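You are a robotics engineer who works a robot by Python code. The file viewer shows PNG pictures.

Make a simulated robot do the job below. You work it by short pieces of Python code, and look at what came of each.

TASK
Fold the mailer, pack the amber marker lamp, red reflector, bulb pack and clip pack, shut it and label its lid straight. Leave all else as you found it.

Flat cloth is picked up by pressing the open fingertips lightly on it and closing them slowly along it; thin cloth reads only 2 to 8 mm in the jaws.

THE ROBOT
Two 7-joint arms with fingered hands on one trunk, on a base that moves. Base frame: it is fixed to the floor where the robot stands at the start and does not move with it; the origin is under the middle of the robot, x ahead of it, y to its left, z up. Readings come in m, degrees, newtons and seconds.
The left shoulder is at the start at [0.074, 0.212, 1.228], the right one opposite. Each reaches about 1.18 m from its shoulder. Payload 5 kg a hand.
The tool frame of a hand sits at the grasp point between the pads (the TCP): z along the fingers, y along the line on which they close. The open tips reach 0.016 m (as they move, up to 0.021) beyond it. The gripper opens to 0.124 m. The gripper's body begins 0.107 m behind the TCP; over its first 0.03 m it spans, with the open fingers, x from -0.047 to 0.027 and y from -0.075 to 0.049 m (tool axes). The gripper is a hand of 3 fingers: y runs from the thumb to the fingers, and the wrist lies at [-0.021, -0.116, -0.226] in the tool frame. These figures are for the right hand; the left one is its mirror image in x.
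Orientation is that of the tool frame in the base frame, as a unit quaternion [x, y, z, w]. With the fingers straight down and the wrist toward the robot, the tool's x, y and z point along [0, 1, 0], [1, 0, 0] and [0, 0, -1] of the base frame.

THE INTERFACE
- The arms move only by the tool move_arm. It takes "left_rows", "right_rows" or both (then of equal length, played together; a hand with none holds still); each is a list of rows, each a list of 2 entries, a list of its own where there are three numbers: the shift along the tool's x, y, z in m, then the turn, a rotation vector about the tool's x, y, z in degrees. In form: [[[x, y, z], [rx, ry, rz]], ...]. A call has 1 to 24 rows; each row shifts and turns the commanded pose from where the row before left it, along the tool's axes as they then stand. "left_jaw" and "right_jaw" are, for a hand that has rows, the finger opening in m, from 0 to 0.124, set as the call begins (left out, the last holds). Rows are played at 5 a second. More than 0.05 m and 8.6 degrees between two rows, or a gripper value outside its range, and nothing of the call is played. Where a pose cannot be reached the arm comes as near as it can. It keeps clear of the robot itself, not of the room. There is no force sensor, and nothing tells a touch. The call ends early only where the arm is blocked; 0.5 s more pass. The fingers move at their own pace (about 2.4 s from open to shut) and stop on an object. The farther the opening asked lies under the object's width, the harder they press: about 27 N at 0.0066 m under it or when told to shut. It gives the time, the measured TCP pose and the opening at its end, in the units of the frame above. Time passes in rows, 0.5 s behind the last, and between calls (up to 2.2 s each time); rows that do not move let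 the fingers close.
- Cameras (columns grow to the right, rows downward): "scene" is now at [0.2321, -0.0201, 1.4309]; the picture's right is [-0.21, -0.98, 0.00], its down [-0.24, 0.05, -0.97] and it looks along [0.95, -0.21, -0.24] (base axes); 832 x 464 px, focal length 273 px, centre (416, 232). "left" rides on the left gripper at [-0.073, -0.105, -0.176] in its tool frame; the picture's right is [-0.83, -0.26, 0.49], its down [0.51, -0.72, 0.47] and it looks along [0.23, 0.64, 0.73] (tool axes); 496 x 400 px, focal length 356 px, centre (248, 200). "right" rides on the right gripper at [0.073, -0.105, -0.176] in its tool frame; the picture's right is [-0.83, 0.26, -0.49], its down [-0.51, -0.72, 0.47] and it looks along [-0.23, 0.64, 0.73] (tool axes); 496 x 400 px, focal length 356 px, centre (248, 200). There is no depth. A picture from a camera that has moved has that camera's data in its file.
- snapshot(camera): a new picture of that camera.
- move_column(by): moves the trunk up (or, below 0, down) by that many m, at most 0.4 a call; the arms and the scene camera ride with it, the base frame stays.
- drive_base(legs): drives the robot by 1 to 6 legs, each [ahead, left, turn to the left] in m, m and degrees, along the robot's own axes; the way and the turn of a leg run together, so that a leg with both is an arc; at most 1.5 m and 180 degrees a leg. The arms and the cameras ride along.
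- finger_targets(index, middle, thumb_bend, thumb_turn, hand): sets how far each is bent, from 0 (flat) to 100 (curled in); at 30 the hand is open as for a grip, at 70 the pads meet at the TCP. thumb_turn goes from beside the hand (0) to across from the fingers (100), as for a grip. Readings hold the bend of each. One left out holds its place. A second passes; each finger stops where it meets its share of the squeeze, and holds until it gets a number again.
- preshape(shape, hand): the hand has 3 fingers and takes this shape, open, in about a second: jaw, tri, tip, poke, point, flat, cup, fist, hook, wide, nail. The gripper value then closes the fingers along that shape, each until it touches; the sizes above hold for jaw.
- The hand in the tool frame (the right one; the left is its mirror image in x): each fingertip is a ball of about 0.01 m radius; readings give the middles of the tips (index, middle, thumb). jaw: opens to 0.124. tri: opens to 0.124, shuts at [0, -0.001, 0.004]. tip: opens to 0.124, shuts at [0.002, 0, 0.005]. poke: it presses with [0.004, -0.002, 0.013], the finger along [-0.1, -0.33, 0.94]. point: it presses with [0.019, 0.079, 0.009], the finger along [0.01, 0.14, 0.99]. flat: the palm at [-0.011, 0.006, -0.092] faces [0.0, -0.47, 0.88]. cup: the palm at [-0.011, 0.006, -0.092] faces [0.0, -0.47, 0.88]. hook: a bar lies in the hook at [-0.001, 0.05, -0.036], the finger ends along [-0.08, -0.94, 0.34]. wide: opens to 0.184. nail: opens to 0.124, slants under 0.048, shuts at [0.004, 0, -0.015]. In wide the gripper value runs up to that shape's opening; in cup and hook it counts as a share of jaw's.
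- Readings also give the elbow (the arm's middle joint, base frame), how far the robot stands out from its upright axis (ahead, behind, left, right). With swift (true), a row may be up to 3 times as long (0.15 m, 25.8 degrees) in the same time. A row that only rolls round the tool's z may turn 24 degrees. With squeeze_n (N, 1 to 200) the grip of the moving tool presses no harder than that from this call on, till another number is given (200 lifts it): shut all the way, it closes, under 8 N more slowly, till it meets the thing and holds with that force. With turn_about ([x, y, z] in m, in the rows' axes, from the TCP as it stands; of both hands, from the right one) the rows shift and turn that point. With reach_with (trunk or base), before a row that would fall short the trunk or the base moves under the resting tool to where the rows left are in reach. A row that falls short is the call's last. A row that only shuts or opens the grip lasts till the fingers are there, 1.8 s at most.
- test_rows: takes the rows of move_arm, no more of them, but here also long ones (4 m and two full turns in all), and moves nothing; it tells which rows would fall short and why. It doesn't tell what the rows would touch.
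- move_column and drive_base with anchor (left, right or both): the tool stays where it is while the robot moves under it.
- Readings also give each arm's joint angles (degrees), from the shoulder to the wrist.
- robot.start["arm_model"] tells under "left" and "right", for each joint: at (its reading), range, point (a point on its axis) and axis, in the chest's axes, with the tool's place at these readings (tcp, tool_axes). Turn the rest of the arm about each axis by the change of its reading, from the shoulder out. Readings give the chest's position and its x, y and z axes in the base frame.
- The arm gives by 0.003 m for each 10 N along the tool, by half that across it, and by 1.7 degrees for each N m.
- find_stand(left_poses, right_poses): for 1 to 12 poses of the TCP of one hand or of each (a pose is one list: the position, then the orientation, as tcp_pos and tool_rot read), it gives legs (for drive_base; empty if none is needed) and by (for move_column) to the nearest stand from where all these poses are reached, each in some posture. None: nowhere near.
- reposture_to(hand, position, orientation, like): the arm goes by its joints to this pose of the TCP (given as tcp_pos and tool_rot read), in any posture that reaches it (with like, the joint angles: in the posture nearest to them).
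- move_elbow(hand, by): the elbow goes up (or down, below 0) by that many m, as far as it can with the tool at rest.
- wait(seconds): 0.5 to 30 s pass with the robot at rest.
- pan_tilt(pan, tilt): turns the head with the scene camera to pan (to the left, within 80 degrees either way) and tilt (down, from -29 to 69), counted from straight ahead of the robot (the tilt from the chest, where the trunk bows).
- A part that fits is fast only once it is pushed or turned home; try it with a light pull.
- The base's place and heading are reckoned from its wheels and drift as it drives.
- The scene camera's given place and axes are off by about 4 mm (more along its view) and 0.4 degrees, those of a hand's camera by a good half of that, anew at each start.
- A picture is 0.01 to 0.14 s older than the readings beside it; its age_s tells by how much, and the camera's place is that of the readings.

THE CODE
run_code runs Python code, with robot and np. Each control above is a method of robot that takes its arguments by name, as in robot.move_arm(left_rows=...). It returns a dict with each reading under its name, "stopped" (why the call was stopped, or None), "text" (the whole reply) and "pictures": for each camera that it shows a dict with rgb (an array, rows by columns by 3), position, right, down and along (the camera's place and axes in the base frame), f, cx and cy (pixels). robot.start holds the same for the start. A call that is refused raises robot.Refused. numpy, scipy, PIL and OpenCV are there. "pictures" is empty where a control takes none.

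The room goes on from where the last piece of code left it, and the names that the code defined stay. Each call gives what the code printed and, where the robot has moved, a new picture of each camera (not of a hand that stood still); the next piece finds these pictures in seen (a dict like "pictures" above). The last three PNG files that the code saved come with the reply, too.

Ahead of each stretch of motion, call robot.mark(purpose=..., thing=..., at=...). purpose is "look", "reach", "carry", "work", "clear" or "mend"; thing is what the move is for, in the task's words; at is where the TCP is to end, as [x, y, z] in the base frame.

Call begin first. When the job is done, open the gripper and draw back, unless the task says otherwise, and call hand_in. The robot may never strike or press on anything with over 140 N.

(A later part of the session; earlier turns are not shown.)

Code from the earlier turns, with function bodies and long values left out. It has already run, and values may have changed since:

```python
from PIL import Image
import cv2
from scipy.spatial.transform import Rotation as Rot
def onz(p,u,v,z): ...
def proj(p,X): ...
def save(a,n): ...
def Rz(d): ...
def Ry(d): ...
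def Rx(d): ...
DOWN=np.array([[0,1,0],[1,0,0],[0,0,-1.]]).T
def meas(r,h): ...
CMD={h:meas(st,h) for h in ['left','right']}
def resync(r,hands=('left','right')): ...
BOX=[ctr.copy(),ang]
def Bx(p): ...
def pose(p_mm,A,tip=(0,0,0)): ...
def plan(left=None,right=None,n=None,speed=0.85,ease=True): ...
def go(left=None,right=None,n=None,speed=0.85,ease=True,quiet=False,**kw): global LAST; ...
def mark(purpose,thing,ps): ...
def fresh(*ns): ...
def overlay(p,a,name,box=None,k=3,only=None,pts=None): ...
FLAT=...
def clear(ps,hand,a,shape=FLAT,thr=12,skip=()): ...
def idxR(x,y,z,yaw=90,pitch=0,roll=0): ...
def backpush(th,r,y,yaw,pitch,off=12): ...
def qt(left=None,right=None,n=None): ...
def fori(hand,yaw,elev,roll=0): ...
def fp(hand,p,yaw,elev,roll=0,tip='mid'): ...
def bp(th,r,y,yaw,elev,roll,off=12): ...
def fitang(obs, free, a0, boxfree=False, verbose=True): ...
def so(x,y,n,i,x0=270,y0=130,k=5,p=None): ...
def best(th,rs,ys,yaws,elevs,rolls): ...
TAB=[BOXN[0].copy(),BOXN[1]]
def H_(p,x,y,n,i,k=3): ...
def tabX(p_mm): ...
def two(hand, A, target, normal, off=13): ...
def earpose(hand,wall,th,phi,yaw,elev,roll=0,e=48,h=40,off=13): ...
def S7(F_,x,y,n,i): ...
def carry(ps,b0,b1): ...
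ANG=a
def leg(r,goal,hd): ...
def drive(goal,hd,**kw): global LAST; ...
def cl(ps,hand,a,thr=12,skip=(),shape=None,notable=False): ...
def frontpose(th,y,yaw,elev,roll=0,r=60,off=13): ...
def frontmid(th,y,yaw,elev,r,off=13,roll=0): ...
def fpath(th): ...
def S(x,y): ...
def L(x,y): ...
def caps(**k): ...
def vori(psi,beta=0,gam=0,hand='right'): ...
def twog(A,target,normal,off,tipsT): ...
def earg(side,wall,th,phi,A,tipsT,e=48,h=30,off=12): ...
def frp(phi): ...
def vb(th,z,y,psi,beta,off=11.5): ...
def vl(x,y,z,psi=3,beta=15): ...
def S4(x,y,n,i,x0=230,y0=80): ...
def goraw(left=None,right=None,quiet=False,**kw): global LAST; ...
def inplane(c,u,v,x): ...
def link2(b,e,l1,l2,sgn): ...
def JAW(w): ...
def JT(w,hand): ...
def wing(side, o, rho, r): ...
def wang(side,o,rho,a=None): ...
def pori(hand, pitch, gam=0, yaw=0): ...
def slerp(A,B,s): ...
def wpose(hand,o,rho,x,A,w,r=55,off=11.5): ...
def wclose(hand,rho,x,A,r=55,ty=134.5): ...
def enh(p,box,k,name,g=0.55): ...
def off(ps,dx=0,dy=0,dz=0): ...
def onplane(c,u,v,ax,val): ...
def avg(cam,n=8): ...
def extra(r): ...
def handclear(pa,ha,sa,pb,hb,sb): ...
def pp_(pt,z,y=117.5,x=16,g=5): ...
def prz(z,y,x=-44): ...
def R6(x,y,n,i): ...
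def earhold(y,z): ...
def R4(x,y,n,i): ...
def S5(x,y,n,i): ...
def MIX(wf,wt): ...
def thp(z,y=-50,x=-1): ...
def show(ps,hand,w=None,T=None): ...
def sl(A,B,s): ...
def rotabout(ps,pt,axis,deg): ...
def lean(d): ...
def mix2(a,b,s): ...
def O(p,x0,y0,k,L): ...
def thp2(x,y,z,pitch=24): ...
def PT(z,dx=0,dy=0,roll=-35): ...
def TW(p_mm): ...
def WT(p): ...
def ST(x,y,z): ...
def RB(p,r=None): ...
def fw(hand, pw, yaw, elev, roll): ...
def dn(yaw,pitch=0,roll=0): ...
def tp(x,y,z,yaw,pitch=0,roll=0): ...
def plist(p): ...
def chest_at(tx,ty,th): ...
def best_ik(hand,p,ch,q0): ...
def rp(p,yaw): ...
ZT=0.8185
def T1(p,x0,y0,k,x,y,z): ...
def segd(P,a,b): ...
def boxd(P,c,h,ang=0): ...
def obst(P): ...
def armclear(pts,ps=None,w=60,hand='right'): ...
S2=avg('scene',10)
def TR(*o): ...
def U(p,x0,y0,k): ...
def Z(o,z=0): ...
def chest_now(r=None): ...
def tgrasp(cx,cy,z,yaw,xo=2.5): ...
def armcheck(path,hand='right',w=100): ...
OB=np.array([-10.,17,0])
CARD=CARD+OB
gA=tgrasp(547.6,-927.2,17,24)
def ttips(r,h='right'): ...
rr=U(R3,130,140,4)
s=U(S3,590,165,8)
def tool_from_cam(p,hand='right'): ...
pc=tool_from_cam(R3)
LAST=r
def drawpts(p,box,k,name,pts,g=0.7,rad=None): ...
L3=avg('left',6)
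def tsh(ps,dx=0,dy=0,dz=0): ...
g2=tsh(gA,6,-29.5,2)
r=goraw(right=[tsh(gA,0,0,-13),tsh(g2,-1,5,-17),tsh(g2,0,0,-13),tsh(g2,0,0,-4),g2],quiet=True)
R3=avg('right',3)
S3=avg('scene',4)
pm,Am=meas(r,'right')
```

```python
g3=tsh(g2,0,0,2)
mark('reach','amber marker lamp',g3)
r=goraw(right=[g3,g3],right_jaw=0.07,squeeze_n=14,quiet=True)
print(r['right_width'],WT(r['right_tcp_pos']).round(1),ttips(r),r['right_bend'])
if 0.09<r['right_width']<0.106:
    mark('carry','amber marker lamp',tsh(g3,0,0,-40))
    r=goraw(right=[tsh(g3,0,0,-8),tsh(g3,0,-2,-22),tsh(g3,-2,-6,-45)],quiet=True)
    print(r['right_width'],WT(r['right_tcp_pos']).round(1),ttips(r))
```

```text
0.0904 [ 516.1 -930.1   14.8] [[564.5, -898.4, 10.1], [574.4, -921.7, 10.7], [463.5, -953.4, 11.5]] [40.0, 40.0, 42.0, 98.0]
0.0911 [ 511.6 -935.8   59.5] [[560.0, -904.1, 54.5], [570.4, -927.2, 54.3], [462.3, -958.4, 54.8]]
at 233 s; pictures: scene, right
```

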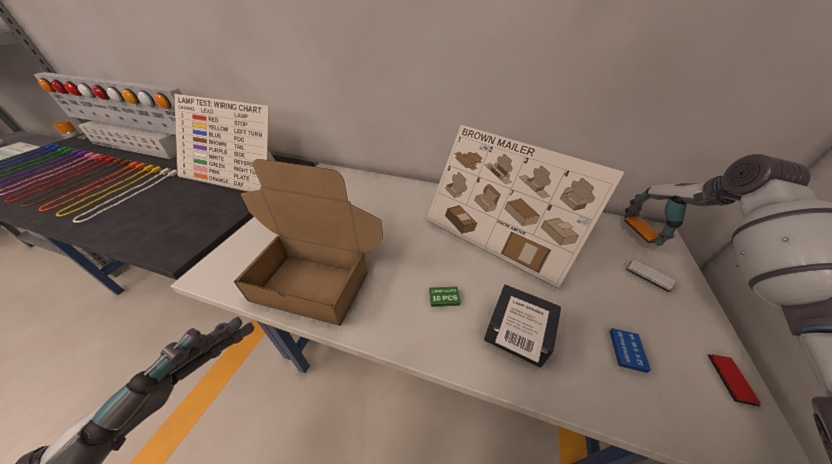

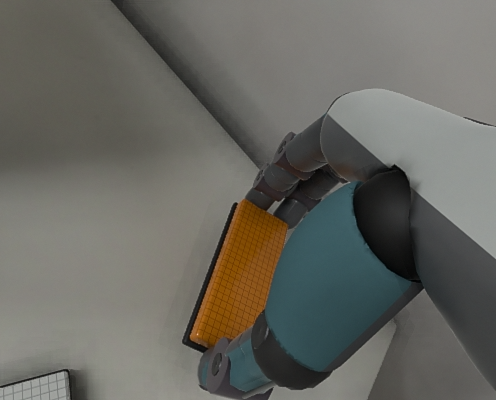

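```python
s4=U(S2,160,150,5)
obs=O(S2,160,150,5,[(440,755,'front',0),(385,660,'front',1),(862,779,'front',5),(897,875,'front',6),(503,185,'lid',1),(950,257,'lid',2),(401,217,'dL',5),(1105,348,'dR',5),(1113,440,'dR',4),(1034,622,'oR',3),(1018,517,'oR',2)])
a1,b1=fitang(obs,['lid','dR','dL'],dict(ANG,back=90,lid=0,front=90),boxfree=True)
BOX[:]=b1;ANG.update(a1);print(WT(BOX[0]).round(),BOX[1]-TAB[1])
bx,by=WT(BOX[0])[:2]
PR={'red0':tp(145,-1024,14,-6),'red90':tp(145,-1024,14,-96),'bulb':tp(143,-843,14,-3),'clip21':tp(149,-448,14,21),'clip111':tp(149,-448,14,111),'box90':tp(bx+10,by+10,20,90),'boxF':tp(bx-34,by,20,90),'up':tp(bx,by-10,130,80),
'flap0':fp('right',[85,-190,160],30,-35,-90),'flap1':fp('right',[-20,-118,105],30,10,-90),'tuck0':fp('right',[-60,0,245],25,0,0),'tuck1':fp('right',[-85,0,95],25,-10,0)}
PL={'flap0':fp('left',[85,190,160],-30,-35,-90),'flap1':fp('left',[-20,118,105],-30,10,-90),'stop':fp('left',[90,30,60],-70,-45,-60)}
for st in ((-610,-310,0),(-640,-260,-4)):
  ch=chest_at(*st);print(st)
  for q0 in ([55,45,0,100,40,-85,10],):
    for n,p in PR.items():
        q,e,pts=best_ik('right',p,ch,q0);print('  ',n,q.round(),round(e,3),'elb',WT(pts[3]).round(),armclear(pts,p if n[:4] not in('flap','tuck') else None,100))
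    for n,p in PL.items():
        q,e,pts=best_ik('left',p,ch,[20,25,10,120,90,-70,20]);print('  L',n,q.round(),round(e,3),'elb',WT(pts[3]).round(),WT(pts[5]).round())
```

```text
{'lid': np.float64(-1.4), 'dR': np.float64(4.4), 'dL': np.float64(-0.5), 'dx': np.float64(-12.4), 'dy': np.float64(14.1), 'rot': np.float64(0.3)} res [ 1.3  0.5 -2.1 -0.6 -0.2  0.3 -0.1  0.6 -0.5 -0.8 -0.1 -0.  -0.4 -0.6  0.4  0.2  0.6  0.5  1.  -1.2  0.4 -0.6]
[  72. -121.    0.] 3.1747700250786206
(-610, -310, 0)
   red0 [ 51.  49.   7.  74.  49. -71. -11.] 0.0 elb [-376. -884.  134.] {'table': (74, 'palmA')}
   red90 [  64.   38.   -3.   71.   -4. -103.   76.] 0.0 elb [-282. -817.  123.] {'table': (74, 'palmA')}
   bulb [ 46.  43.   2.  95.  41. -76.   5.] 0.0 elb [-390. -852.   89.] {'table': (74, 'palmA')}
   clip21 [ 57.  24. -24. 107.  30. -85.  11.] 0.0 elb [-292. -707.   36.] {'table': (74, 'palmA'), 'disp': (41, 'fa12')}
   clip111 [  71.   19.  -23.   78.   71. -110.  -78.] 0.0 elb [-194. -662.   98.] {'table': (74, 'palmA'), 'disp': (-5, 'fa24')}
   box90 [ 70.   1. -39.  87.  54. -89. -38.] 0.0 elb [-193. -504.   69.] {'table': (80, 'palmA')}
   boxF [ 67.   4. -41.  95.  54. -90. -34.] 0.0 elb [-212. -528.   51.] {'table': (80, 'palmA')}
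   up [ 75.   2. -38.  97.  54. -95. -21.] 0.0 elb [-165. -520.   99.] {'table': (89, 'fa45')}
   flap0 [ 53.   1.  -4. 120.  50. -99.  78.] 0.0 elb [-295. -525.   -9.] {}
   flap1 [ 16.  -5.  -5. 120.  82. -55.  13.] 0.0 elb [-594. -478.  -66.] {}
   tuck0 [ 47.   6. -50. 141.  -9. -89.  25.] 0.0 elb [-352. -544.  -37.] {}
   tuck1 [ 36.  10. -51. 136. -11. -83.  25.] 0.0 elb [-447. -576.  -61.] {}
  L flap0 [ 39.  47.  14. 110.  94. -81.  67.] 0.0 elb [-435.  258.  102.] [-58. 245. 334.]
  L flap1 [ 15.  13.  28. 113. 112. -71.  11.] 0.0 elb [-602.   25.  -51.] [-201.  188.   45.]
  L stop [  65.   36.  -13.   89.   84. -113.   14.] 0.0 elb [-269.  178.  117.] [131. 123. 299.]
(-640, -260, -4)
   red0 [ 67.  44.  -1.  58.  47. -69. -21.] 0.0 elb [-357. -826.  163.] {'table': (74, 'palmA')}
   red90 [ 76.  35. -11.  55.  -4. -94.  74.] 0.0 elb [-279. -769.  170.] {'table': (74, 'palmA')}
   bulb [ 57.  40.  -4.  84.  42. -74.  -2.] 0.0 elb [-392. -799.  104.] {'table': (74, 'palmA')}
   clip21 [ 61.  23. -24. 100.  33. -82.   4.] 0.0 elb [-320. -665.   49.] {'table': (74, 'palmA'), 'disp': (50, 'fa12')}
   clip111 [  77.   15.  -23.   67.   68. -111.  -86.] 0.0 elb [-213. -612.  126.] {'table': (74, 'palmA'), 'disp': (14, 'fa18')}
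   box90 [ 71.  -1. -38.  82.  55. -91. -44.] 0.0 elb [-227. -471.   80.] {'table': (80, 'palmA')}
   boxF [ 68.   2. -40.  90.  56. -91. -40.] 0.0 elb [-247. -497.   60.] {'table': (80, 'palmA')}
   up [ 76.   1. -37.  92.  56. -96. -27.] 0.0 elb [-202. -493.  109.] {}
   flap0 [ 57.   2.  -4. 113.  54. -98.  74.] 0.0 elb [-315. -513.    7.] {}
   flap1 [ 22.  -5.  -3. 116.  84. -61.  13.] 0.0 elb [-593. -433.  -70.] {}
   tuck0 [ 48.   8. -45. 139.  -0. -85.  22.] 0.0 elb [-392. -533.  -32.] {}
   tuck1 [ 37.  12. -47. 135.  -3. -80.  21.] 0.0 elb [-483. -557.  -56.] {}
  L flap0 [ 39.  46.  15. 111.  89. -80.  71.] 0.0 elb [-427.  286.   92.] [-58. 245. 334.]
  L flap1 [ 15.  11.  27. 115. 109. -67.  11.] 0.0 elb [-613.   58.  -54.] [-201.  188.   45.]
  L stop [  65.   36.  -13.   88.   83. -111.   17.] 0.0 elb [-265.  201.  116.] [131. 123. 299.]
at 233 s; pictures: none, as the robot has not moved
```

```python
up_=(CMD['right'][0]+Rz(TAB[1])@np.array([-0.02,-0.005,0.10]),CMD['right'][1])
mark('carry','amber marker lamp',tp(bx+10,by+10,16,90))
r=go(right=[up_],quiet=True)
g=TW([-640,-260,0])
r=drive(g[:2],TAB[1]-4)
print(WT([*r['robot x, y, heading'][:2],0]).round(),WT(r['right_tcp_pos']).round(),WT(CMD['right'][0]).round(),WT(r['right_elbow']).round(),r['right_width'])
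S4_=avg('scene',8)
enh(S4_,(240,120,440,300),6,'s.png',0.7)
```

```text
leg [ -0.141   0.338 -22.44 ]
[0.2344, 0.0027, 5.1] None
[-633. -269. -820.] [  95. -973.  158.] [  99. -977.  158.] [-398. -873.  193.] 0.0911
at 238 s; pictures: scene, right, left, s.png
```

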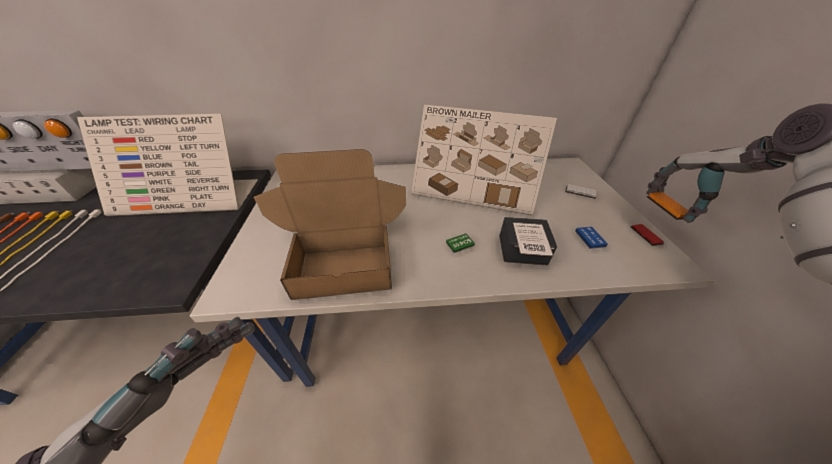

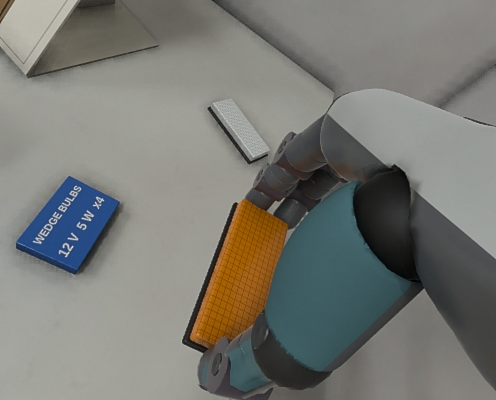

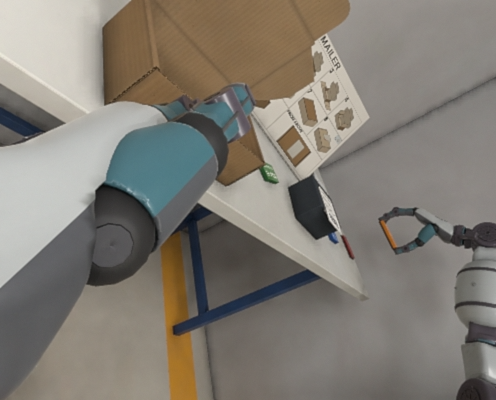

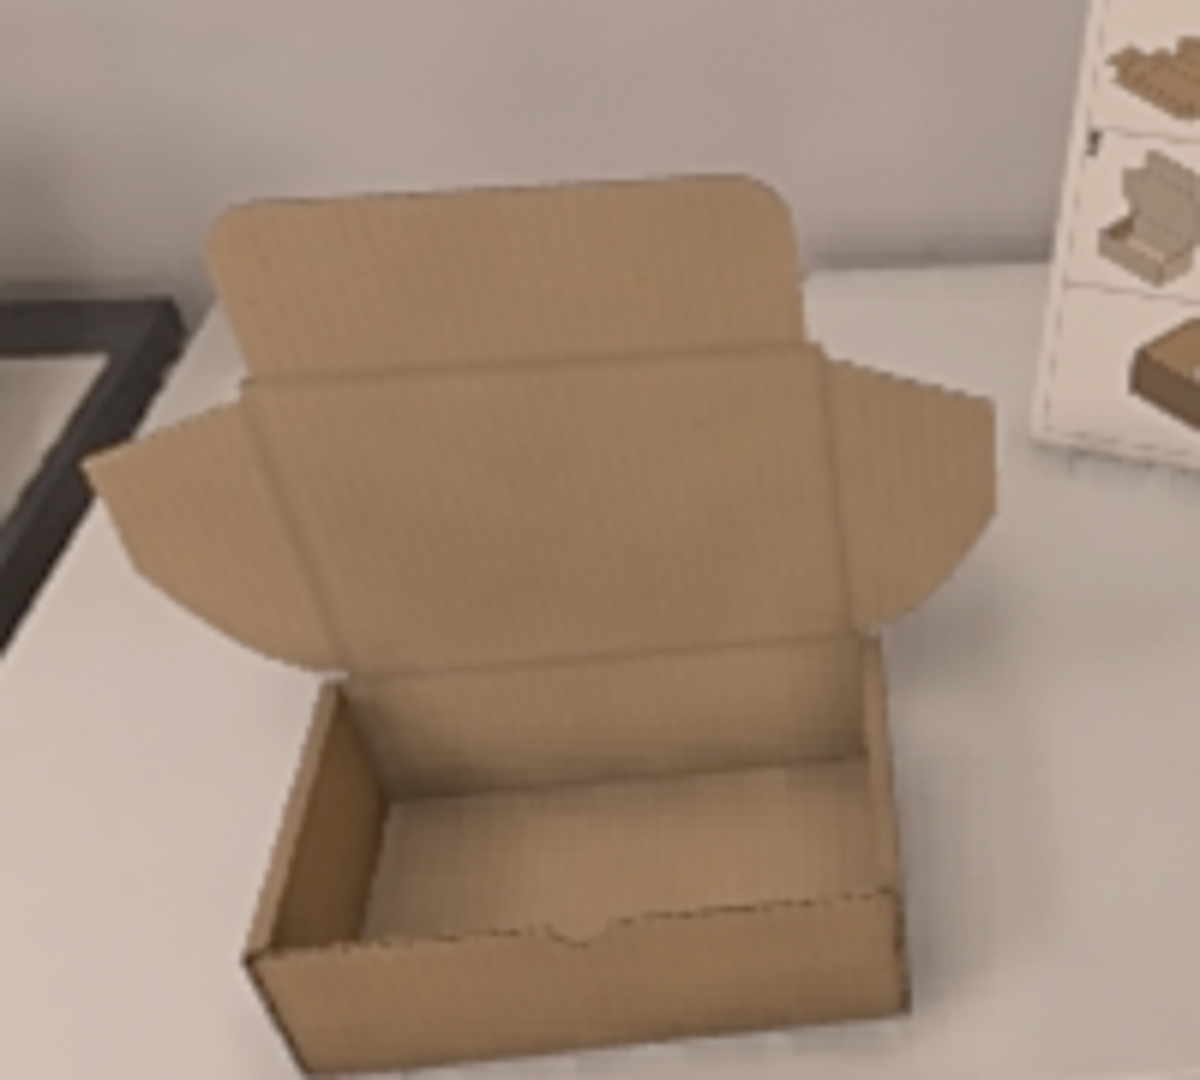

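```python
resync(LAST)
R4=avg('right',6);L4=avg('left',6)
obs=O(S4_,240,120,6,[(313,1078,'front',0),(258,958,'front',1),(890,888,'front',5),(900,1011,'front',6),(240,382,'lid',1),(822,344,'lid',2),(81,463,'dL',5),(135,570,'dL',4),(995,403,'dR',5),(995,512,'dR',4),(862,754,'iR',10),(386,802,'iL',10)])
a1,b1=fitang(obs,['lid','dR','dL'],dict(ANG),boxfree=True)
BOX[:]=b1;ANG.update(a1);print(WT(BOX[0]).round(),BOX[1]-TAB[1])
enh(S4_,(435,205,675,275),5,'s.png',0.7)
enh(R4,(0,165,135,285),7,'r.png',0.7)
enh(L4,(250,150,370,270),8,'l.png',0.7)
```

```text
{'lid': np.float64(-0.3), 'dR': np.float64(7.1), 'dL': np.float64(-1.6), 'dx': np.float64(7.9), 'dy': np.float64(-9.9), 'rot': np.float64(0.1)} res [ 0.3 -0.2 -1.1 -0.4  0.3  0.   0.7 -0.2 -0.5  0.  -0.6 -0.5 -0.8 -0.6 -1.2 -0.5  0.5  0.3  1.  -0.2  1.4  0.5  0.5  0.2]
[  81. -130.    0.] 3.2417806425633273
at 238 s; pictures: s.png, r.png, l.png
```

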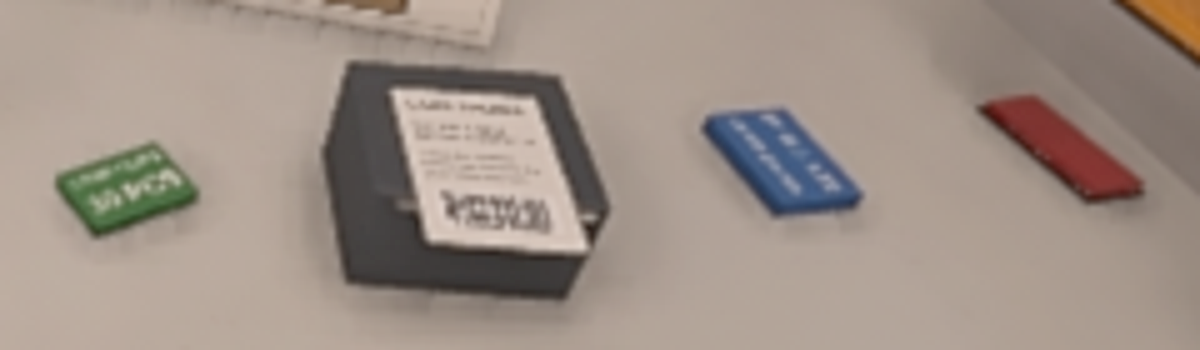

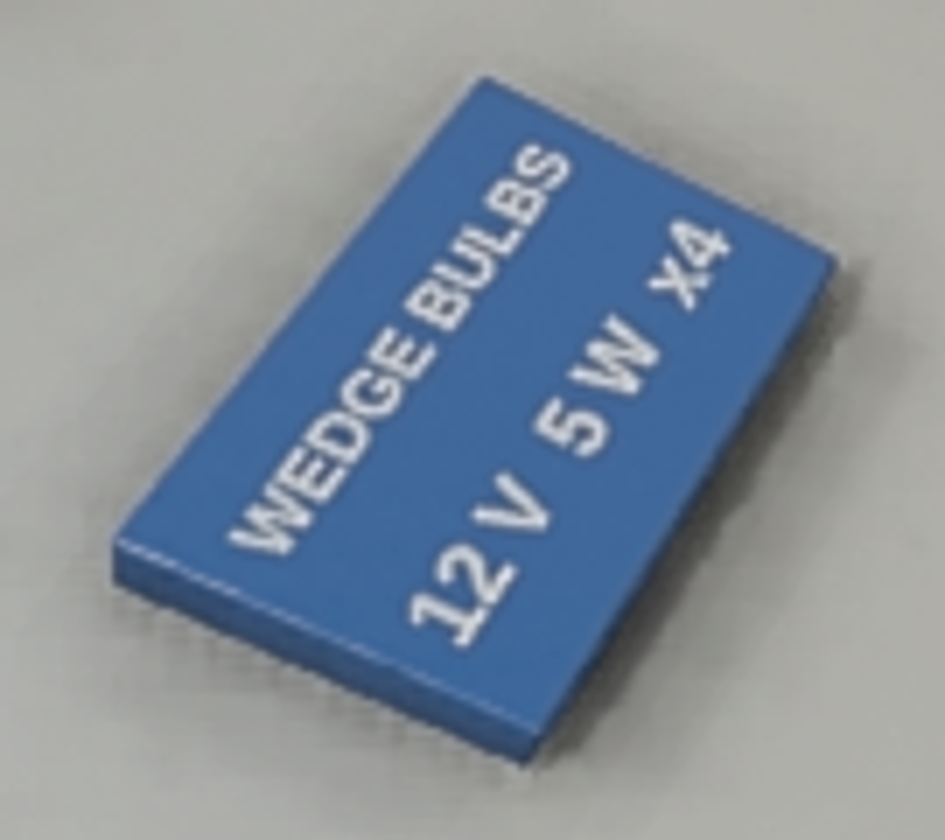

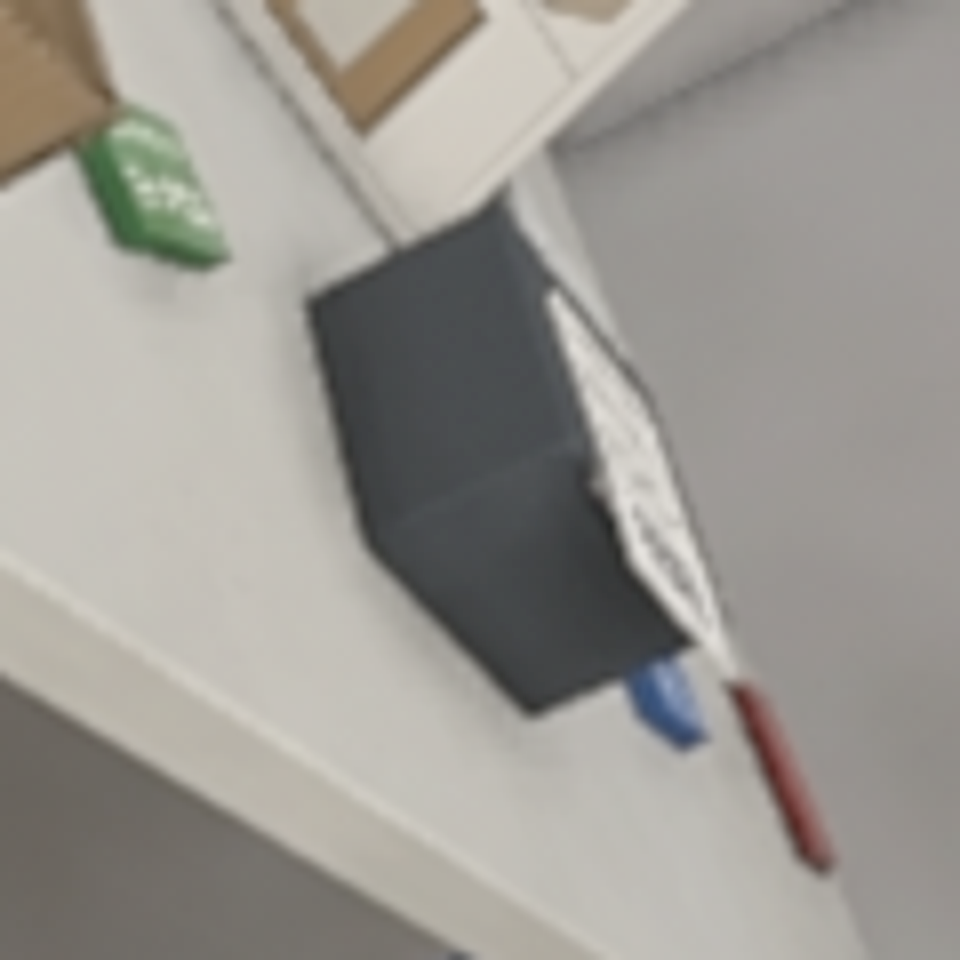

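```python
s=U(S4_,435,205,5);rr=U(R4,0,165,7)
print('bulb hand',Z(rr(112,583)),Z(rr(526,767)),[Z(rr(*q),.011) for q in ((484,73),(840,261),(541,735),(113,542))])
print('bulb scene',Z(s(702,128)),Z(s(775,215)),Z(s(858,207)))
print('red scene',Z(s(977,109)),Z(s(1088,202)),Z(s(1143,195)))
print('clip scene',Z(s(57,189)),Z(s(95,237)),Z(s(198,202)))
print('disp',Z(s(346,281)),Z(s(567,298)),'card',Z(s(490,46)))
CARD=CARD-OB+np.array([-2,8,0.])
def bp(x,y,z,yaw=90,pitch=0,roll=0): return pose([x,y,z],Rz(BOX[1]+yaw)@Ry(-pitch)@Rx(roll)@DOWN)
for x,y,yaw in ((10,10,90),(14,10,90),(14,10,80),(20,10,80),(-34,0,90),(-30,0,80)):
    p=bp(x,y,15,yaw)
    print(x,y,yaw,cl(p,'right',ANG,shape=JAW(108),thr=22,skip=('base',),notable=True)[:4],cl(off(p,0,0,110),'right',ANG,shape=JAW(100),thr=22,skip=('base',),notable=True)[:3])
```

```text
bulb hand [104.1, -828.4] [106.5, -879.8] [[183.3, -824.3], [185.0, -876.9], [106.9, -879.9], [104.7, -827.9]]
bulb scene [184.4, -829.4] [107.9, -832.7] [110.3, -884.8]
red scene [187.7, -1012.2] [103.3, -1022.0] [106.2, -1058.7]
clip scene [163.1, -419.9] [122.5, -435.1] [145.6, -500.7]
disp [78.0, -567.5] [56.1, -684.1] card [275.0, -730.4]
10 10 90 [(-11, 'wrist', 'tuck'), (-10, 'wrist', 'lid'), (-8, 'wrist', 'dR'), (12, 'mid0', 'iL')] [(2, 'wrist', 'tuck')]
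14 10 90 [(-15, 'wrist', 'tuck'), (-14, 'wrist', 'lid'), (-11, 'wrist', 'dR'), (12, 'mid0', 'iL')] [(-2, 'wrist', 'tuck')]
14 10 80 [(5, 'wrist', 'tuck'), (6, 'wrist', 'lid'), (8, 'wrist', 'dR'), (16, 'mid0', 'iL')] [(13, 'wrist', 'tuck')]
20 10 80 [(-1, 'wrist', 'tuck'), (0, 'wrist', 'lid'), (2, 'wrist', 'dR'), (16, 'mid0', 'iL')] [(7, 'wrist', 'tuck'), (17, 'palmA', 'lid'), (18, 'mid0', 'lid')]
-34 0 90 [(18, 'palmB', 'front'), (19, 'idx0', 'front'), (19, 'idx1', 'front'), (21, 'idx2', 'front')] []
-30 0 80 [(15, 'th0', 'front'), (15, 'th1', 'front'), (20, 'th2', 'front')] []
at 238 s; pictures: none, as the robot has not moved
```

```python
def bq(x,y,z,yaw=90,lean=0,pitch=0): return pose([x,y,z],Rz(BOX[1])@Ry(-lean)@Rx(-pitch*-1)@Rz(yaw)@DOWN)
def pathcheck(path,w,hand='right',thr=25):
    P_,n=plan(**{hand:path});best={}
    for p in P_[hand]:
        for d,a_,b_ in clear(p,hand,ANG,JAW(w) if w is not None else FLAT,thr,('base',)):
            if b_!='table' and (b_ not in best or d<best[b_][0]): best[b_]=(d,a_)
    other='left' if hand=='right' else 'right'
    hc=min(handclear(p,hand,JAW(w or 60),CMD[other],other,FLAT)[0] for p in P_[hand][::2])
    return best,hc
pA=bq(24,6,20,86,8)
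print((Bx(pA[0]+pA[1]@np.array([-.021,-.116,-.226]))*1000).round())
pathA=[bq(-15,-520,168,42),bq(-18,-210,152,76,3),bq(8,-15,128,86,7),bq(22,5,85,86,8),pA]
print(pathcheck(pathA,100),armcheck(pathA),qt(right=pathA))
```

```text
[   5. -111.  246.]
({'tuck': (15, 'wrist'), 'back': (22, 'mid2'), 'lid': (16, 'wrist'), 'iL': (19, 'mid0'), 'sL': (20, 'mid0'), 'dR': (17, 'wrist'), 'eBL': (25, 'mid0')}, (204, 'idx0', 'mid')) (24, [74.0, 5.0, -46.0, 85.0, 58.0, -81.0, -44.0], [-215.0, -522.0, 95.0], {'disp': (53, 'th2'), 'table': (82, 'palmB')}) (24, 'ok')
at 238 s; pictures: scene
```

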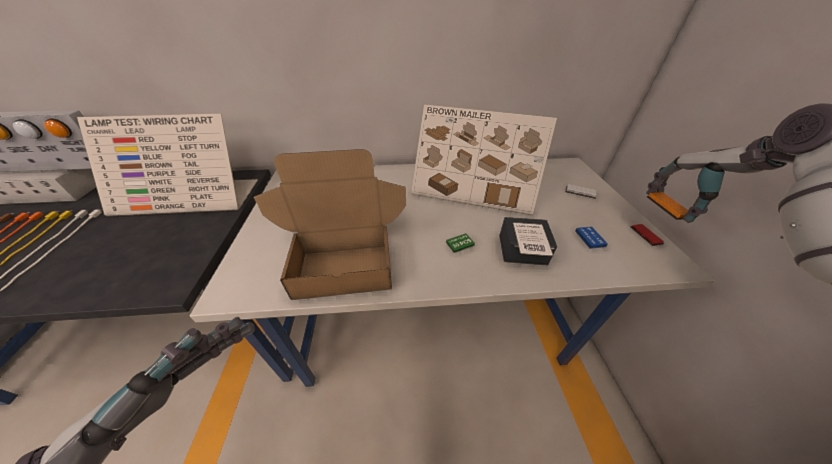

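```python
mark('carry','amber marker lamp',pA)
r=go(right=pathA[:-1]+[bq(23,6,55,86,8)],n=24)
F=fresh('scene','right')
overlay(F['right'],ANG,'r.png',k=2)
overlay(F['scene'],ANG,'s.png',box=(240,100,520,320),k=4)
```

```text
rows 24
t 243.3 stopped None
right tcp [25.2  8.5 54. ] err [ 2.2  2.5 -1. ] [-0.1  0.1  0. ] w 0.0913 jaw [40.0, 39.0, 42.0, 99.0]
   tips [[21.6, 65.0, 48.8], [45.6, 64.6, 51.7], [22.7, -45.6, 48.8]] tool [[0.0082, 0.056, 0.0048], [-0.0159, 0.0573, 0.0052], [-0.0007, -0.0542, 0.0047]]
   q [79.9, 7.4, -51.0, 85.9, 63.3, -78.6, -39.2] elb [0.7188, -0.1924, 0.948]
at 243 s; pictures: scene, right, r.png, s.png
```

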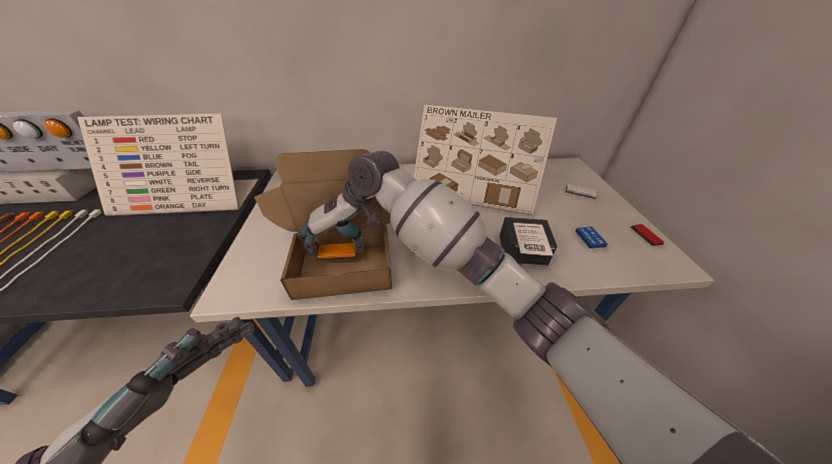

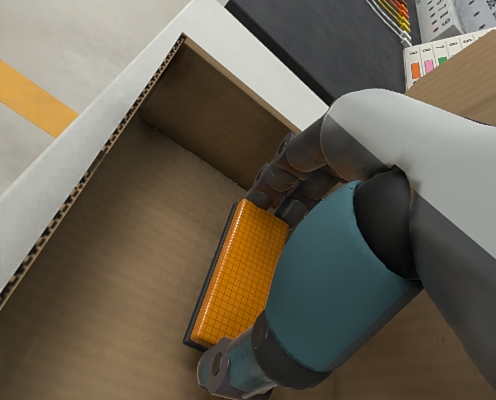

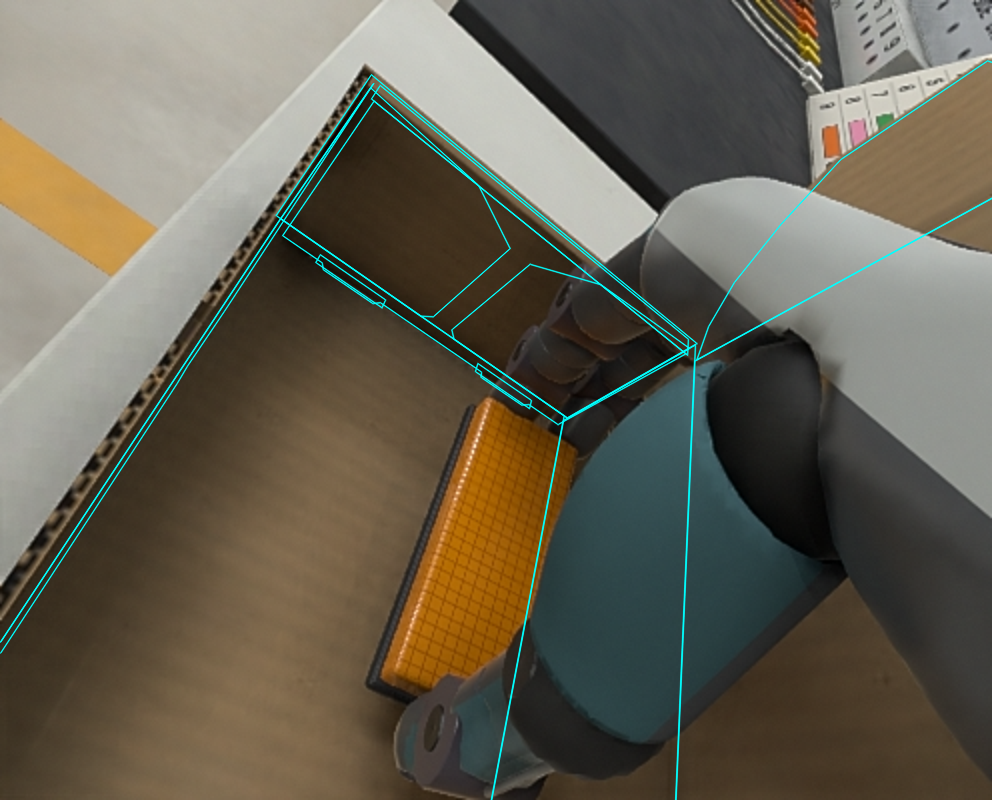

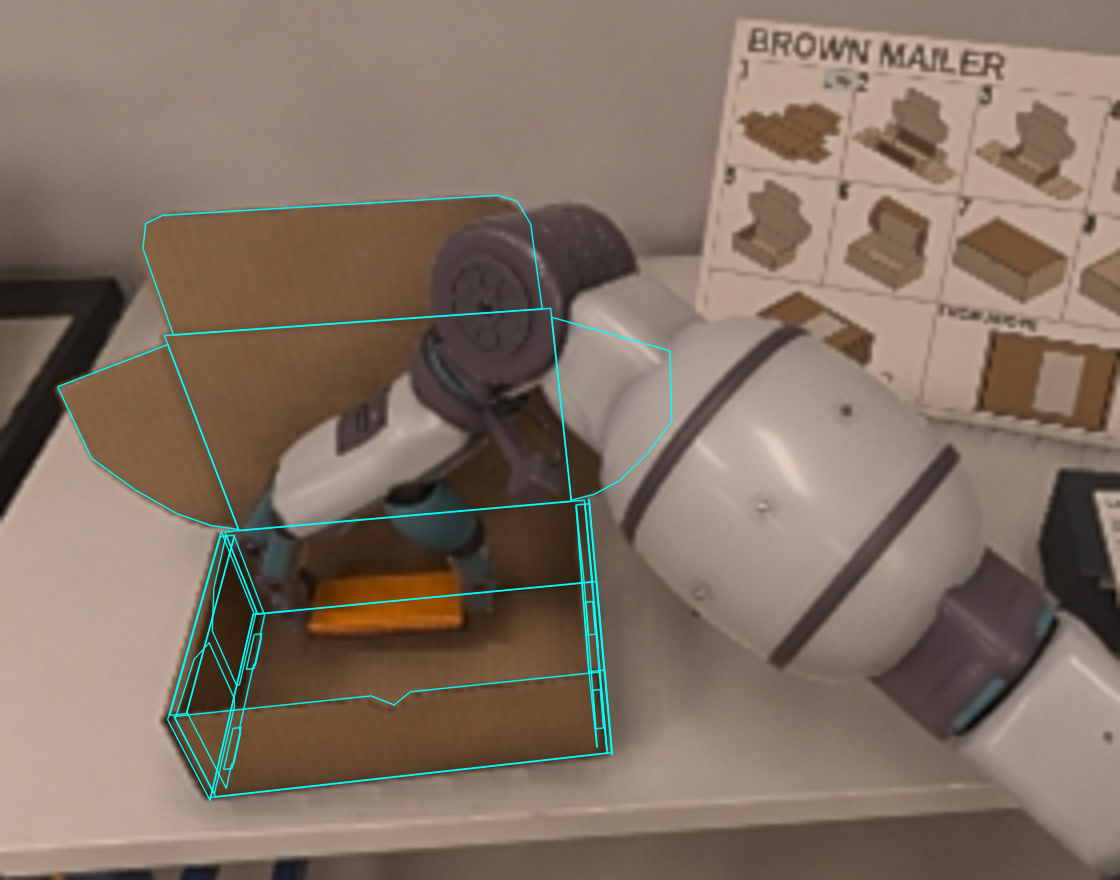

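```python
pA=bq(23,4,20.5,86,8)
r=goraw(right=[bq(23,5,38,86,8),bq(23,4,26,86,8),pA],quiet=True);print((Bx(r['right_tcp_pos'])*1000).round(1))
gR=tgrasp(143.8,-1031,13.5,6.6)
mark('clear','amber marker lamp',bq(8,-15,128,86,7))
r=goraw(right=[pA],right_jaw=0.113,quiet=True);print(r['right_width'])
path=[bq(21,4,85,86,8),bq(8,-15,122,86,7),bq(-18,-210,145,76,3),bq(-5,-520,150,42),tp(135,-990,105,10),off(gR,0,0,48)]
print(pathcheck(path,113),armcheck(path,w=113),qt(right=path))
mark('reach','red reflector',gR)
r=go(right=path,quiet=True)
print(r['stopped'],WT(r['right_tcp_pos']).round(1),WT(CMD['right'][0]).round(1),WT(r['right_elbow']).round())
R5=avg('right',4);S5_=avg('scene',4)
enh(R5,(130,150,350,400),4,'r.png',0.7)
enh(S5_,(260,200,420,310),6,'s.png',0.7)
```

```text
[22.7  5.5 20.2]
0.1125
({'tuck': (17, 'wrist'), 'lid': (20, 'wrist'), 'iL': (22, 'mid1'), 'sL': (22, 'mid1'), 'back': (24, 'mid2'), 'dR': (24, 'wrist')}, (203, 'idx0', 'mid')) (26, [75.0, 52.0, -17.0, 55.0, 66.0, -69.0, -31.0], [-362.0, -868.0, 224.0], {'disp': (26, 'idx2')}) (24, 'ok')
None [  145.4 -1029.     62.6] [  143.5 -1028.5    61.5] [-358. -865.  223.]
at 252 s; pictures: scene, right, r.png, s.png
```

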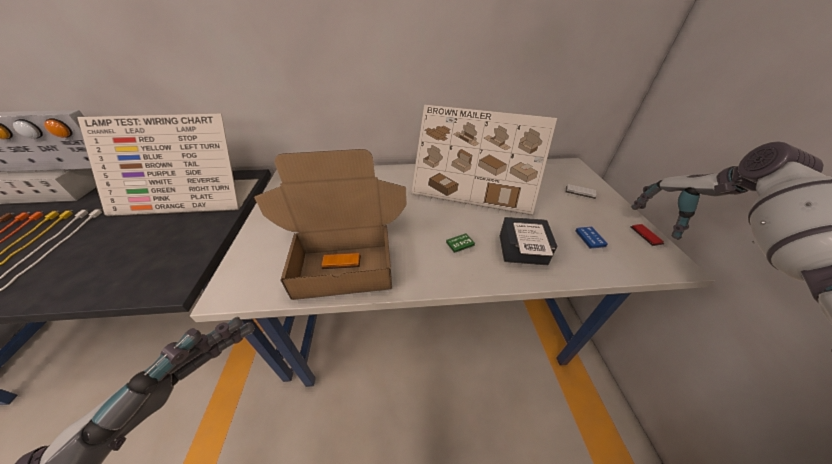

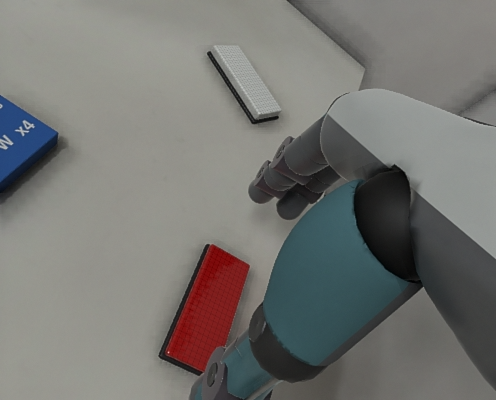

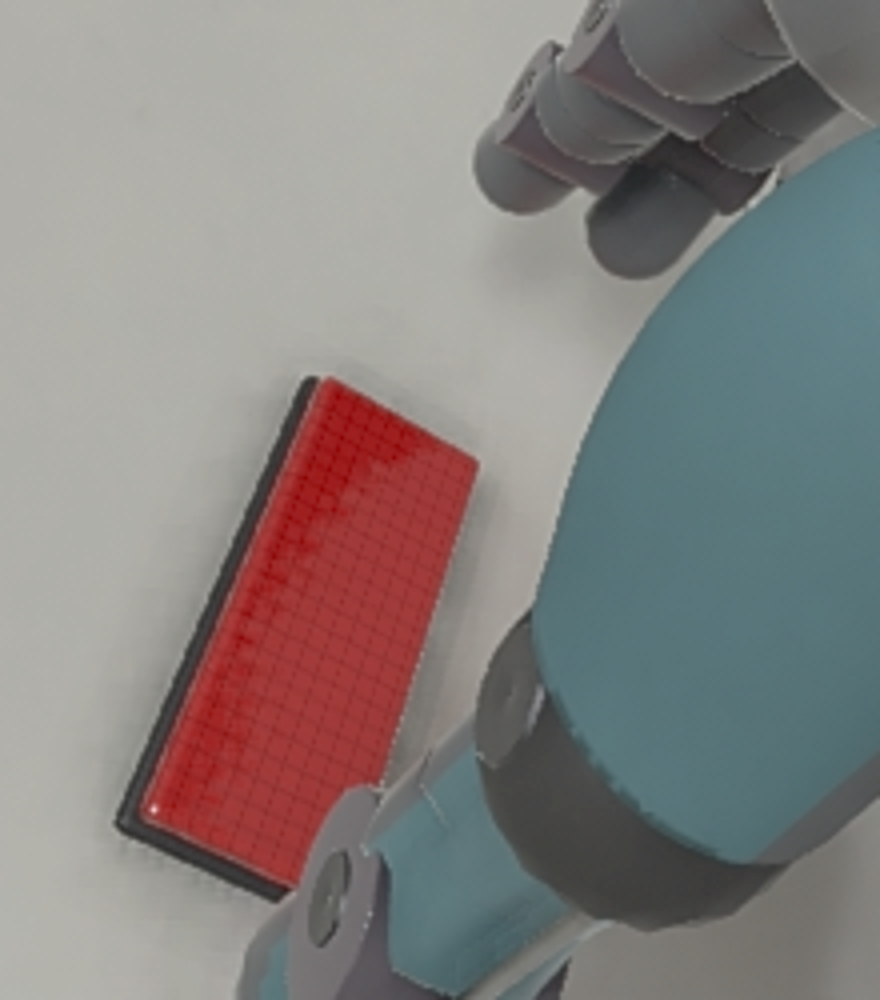

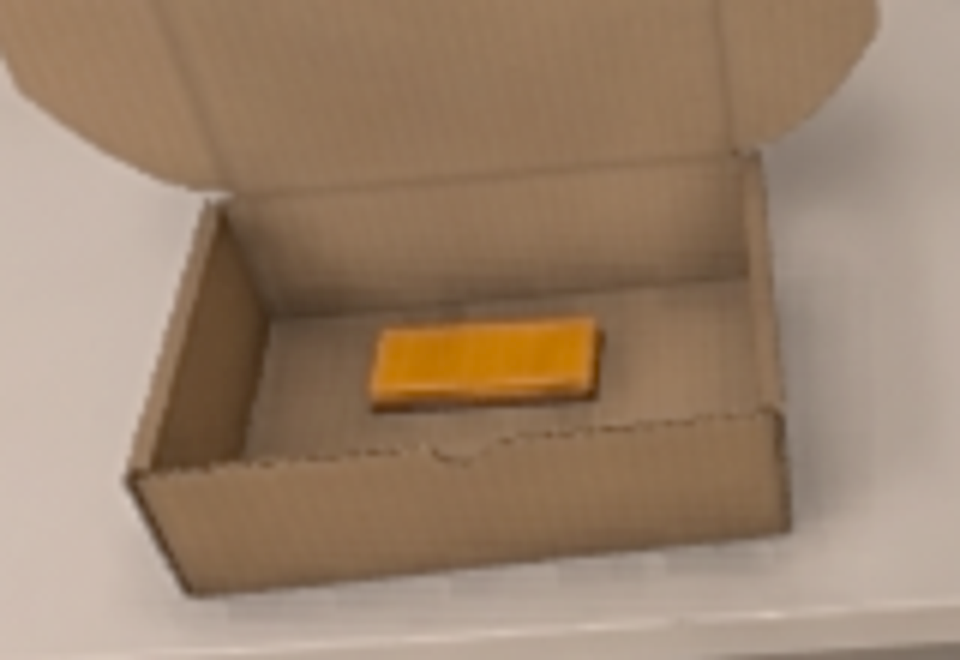

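```python
rr=U(R5,130,150,4)
FLc,NLc,NRc=[np.array(Z(rr(*q))) for q in ((303,379),(114,826),(283,903))]
print(FLc,NLc,NRc,[Z(rr(*q),.008) for q in ((330,378),(480,461),(142,812))])
ax=FLc-NLc;Ln=np.linalg.norm(ax);ax/=Ln;yaw=np.degrees(np.arctan2(ax[1],ax[0]));cen=(FLc+NLc)/2+19*np.array([ax[1],-ax[0]])
print(Ln,yaw,cen)
print('lamp in box',[(Bx(onz(S5_,260+x/6,200+y/6,BOX[0][2]))*1000)[:2].round().tolist() for x,y in ((372,411),(598,398))])
e_=WT(LAST['right_tcp_pos'])-WT(CMD['right'][0])
if np.linalg.norm(cen-[143.8,-1031])<6 and abs(yaw-6.6)<3:
    gR=tgrasp(cen[0]-e_[0],cen[1]-e_[1],12.5-e_[2],yaw)
    r=goraw(right=[off(gR,0,0,26),off(gR,0,0,9),gR],quiet=True)
    print(WT(r['right_tcp_pos']).round(1),ttips(r))
    r=goraw(right=[gR],right_jaw=0.055,squeeze_n=12,quiet=True)
    print(r['right_width'],WT(r['right_tcp_pos']).round(1),ttips(r))
```

```text
[  185.8 -1007.2] [   98.7 -1016.9] [  102.1 -1047.6] [[184.4, -1010.4], [188.5, -1044.9], [100.3, -1018.1]]
87.63846187605074 6.354631206166944 [  144.35295795 -1030.93326158]
lamp in box [[13.0, 60.0], [7.0, -40.0]]
[  143.7 -1028.     15.6] [[208.4, -1012.5, 10.3], [212.3, -1036.1, 10.4], [77.2, -1035.5, 12.7]]
0.0778 [  143.6 -1027.8    15.5] [[191.6, -1013.1, 11.1], [195.9, -1037.9, 12.2], [95.0, -1033.2, 12.3]]
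at 255 s; pictures: scene, right
```

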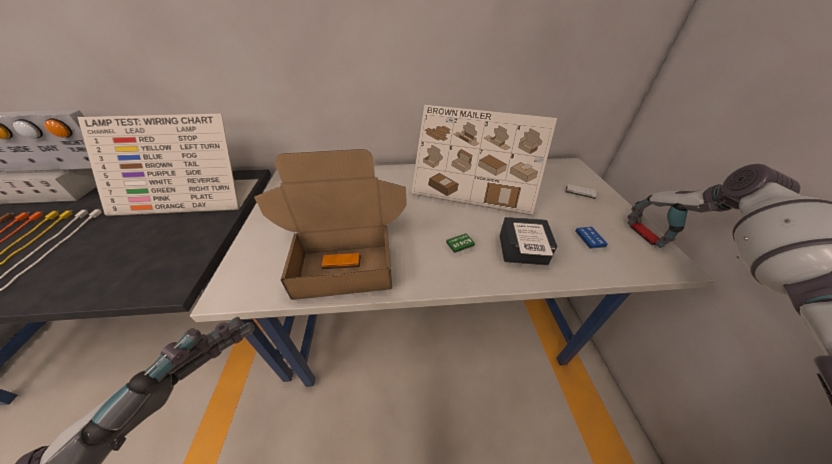

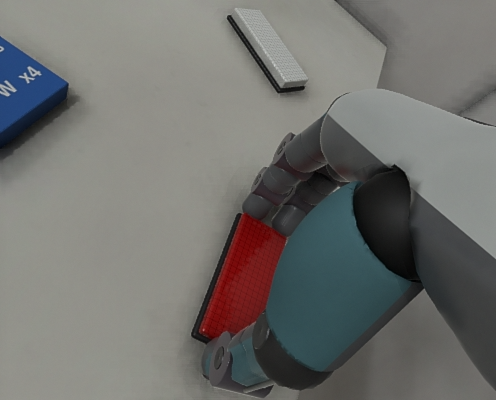

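```python
pR=bq(-22,6,17,86,0)
mark('carry','red reflector',pR)
r=goraw(right=[off(gR,0,0,8),off(gR,0,0,18),off(gR,0,4,40)],quiet=True)
print(r['right_width'],WT(r['right_tcp_pos']).round(1),ttips(r))
enh(fresh('left')['left'],(300,190,400,290),8,'l.png',0.7)
```

```text
0.0778 [  143.2 -1023.     52.6] [[191.1, -1008.2, 48.1], [194.5, -1033.3, 46.8], [94.6, -1028.6, 49.5]]
at 256 s; pictures: scene, right, l.png
```

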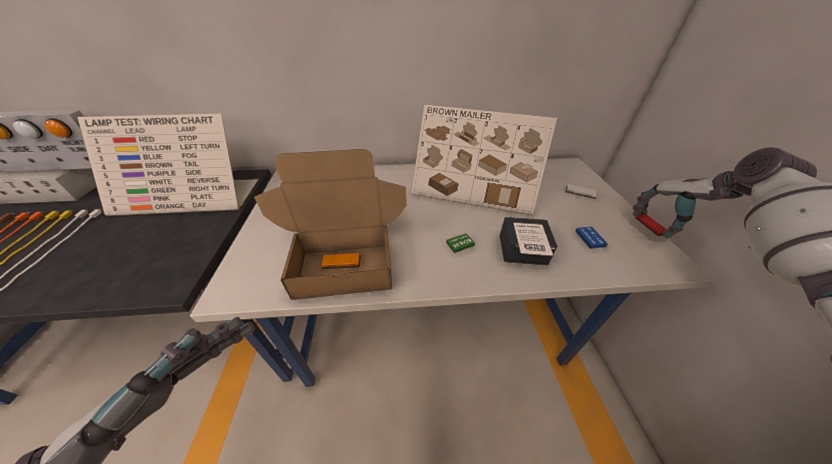

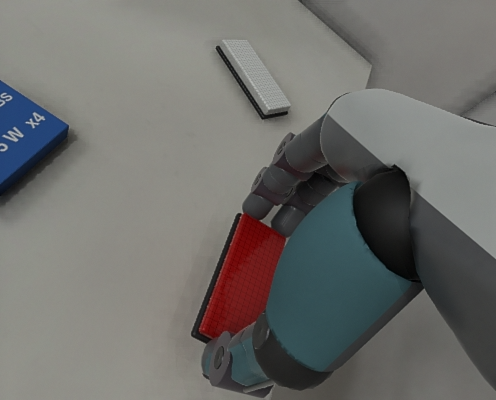

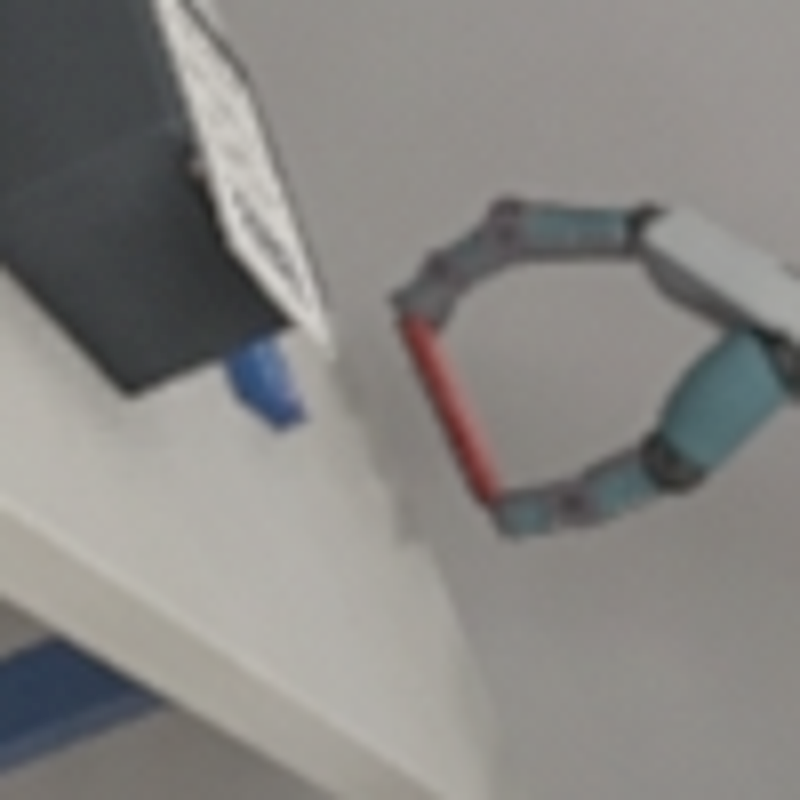

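```python
pR=bq(-23,6,17.5,86,0)
path=[tp(135,-960,118,12),bq(-10,-560,152,38),bq(-22,-210,142,76,0),bq(-23,-15,120,86,0),bq(-23,5,80,86,0),bq(-23,6,45,86,0)]
print(pathcheck(path+[pR],100),armcheck(path,w=80),qt(right=path))
P_,n=plan(None,path);print(n)
r=go(right=path,quiet=True)
print(r['stopped'],r['right_width'],(Bx(r['right_tcp_pos'])*1000).round(1))
e_=(Bx(r['right_tcp_pos'])-Bx(CMD['right'][0]))*1000
if r['right_width']>0.07 and not r['stopped']:
    pR=off(pR,-e_[0],-e_[1],-e_[2])
    r=goraw(right=[off(pR,0,0,14),off(pR,0,0,4),pR],quiet=True);print((Bx(r['right_tcp_pos'])*1000).round(1))
```

```text
({'iL': (19, 'mid0'), 'sL': (19, 'mid0'), 'eFL': (25, 'mid0')}, (167, 'idx0', 'mid')) (25, [78.0, 8.0, -50.0, 89.0, 67.0, -83.0, -34.0], [-202.0, -550.0, 117.0], {'disp': (35, 'idx2')}) (24, 'ok')
25
None 0.0772 [-23.    5.   44.3]
[-23.8   7.9  17.7]
at 263 s; pictures: scene, right
```

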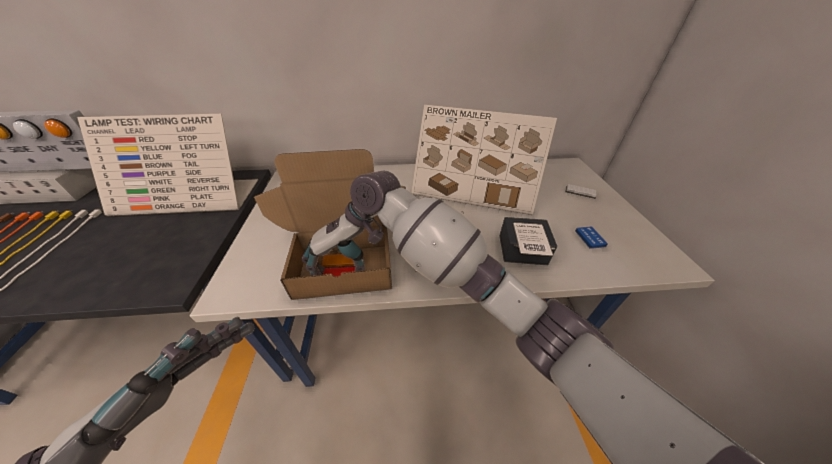

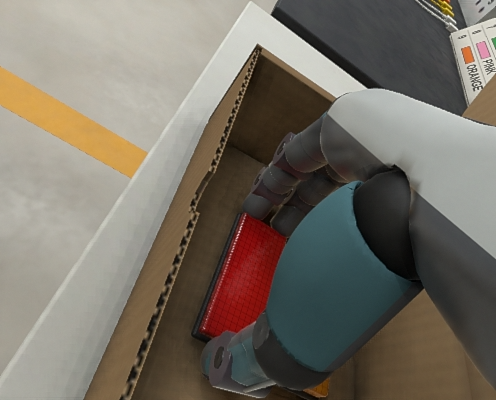

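```python
mark('clear','red reflector',bq(-23,-15,120,86,0))
r=goraw(right=[pR],right_jaw=0.104,quiet=True);print(r['right_width'])
gB=tgrasp(145,-852.3,14,2.4)
path=[bq(-23,5,80,86,0),bq(-23,-15,120,86,0),bq(-22,-210,140,72,0),bq(0,-520,148,32),tp(138,-820,118,6),off(gB,0,0,48)]
print(pathcheck(path,104),armcheck(path,w=104),qt(right=path))
mark('reach','bulb pack',gB)
r=go(right=path,quiet=True)
e_=WT(r['right_tcp_pos'])-WT(CMD['right'][0]);print(r['stopped'],e_.round(1),WT(r['right_elbow']).round())
gB=tgrasp(145-e_[0],-852.3-e_[1],14-e_[2],2.4)
r=goraw(right=[off(gB,0,0,26),off(gB,0,0,9),gB],quiet=True)
print(WT(r['right_tcp_pos']).round(1),ttips(r))
```

```text
0.1071
({'iL': (20, 'mid0'), 'sL': (20, 'mid0')}, (166, 'idx0', 'mid')) (22, [63.0, 50.0, -17.0, 84.0, 54.0, -71.0, -1.0], [-397.0, -856.0, 171.0], {'disp': (22, 'idx2')}) (22, 'ok')
None [ 0.8  0.5 -2. ] [-395. -861.  174.]
[ 144.9 -850.3   14.7] [[205.9, -838.1, 10.0], [208.2, -863.8, 9.4], [82.2, -852.9, 12.0]]
at 271 s; pictures: scene, right
```

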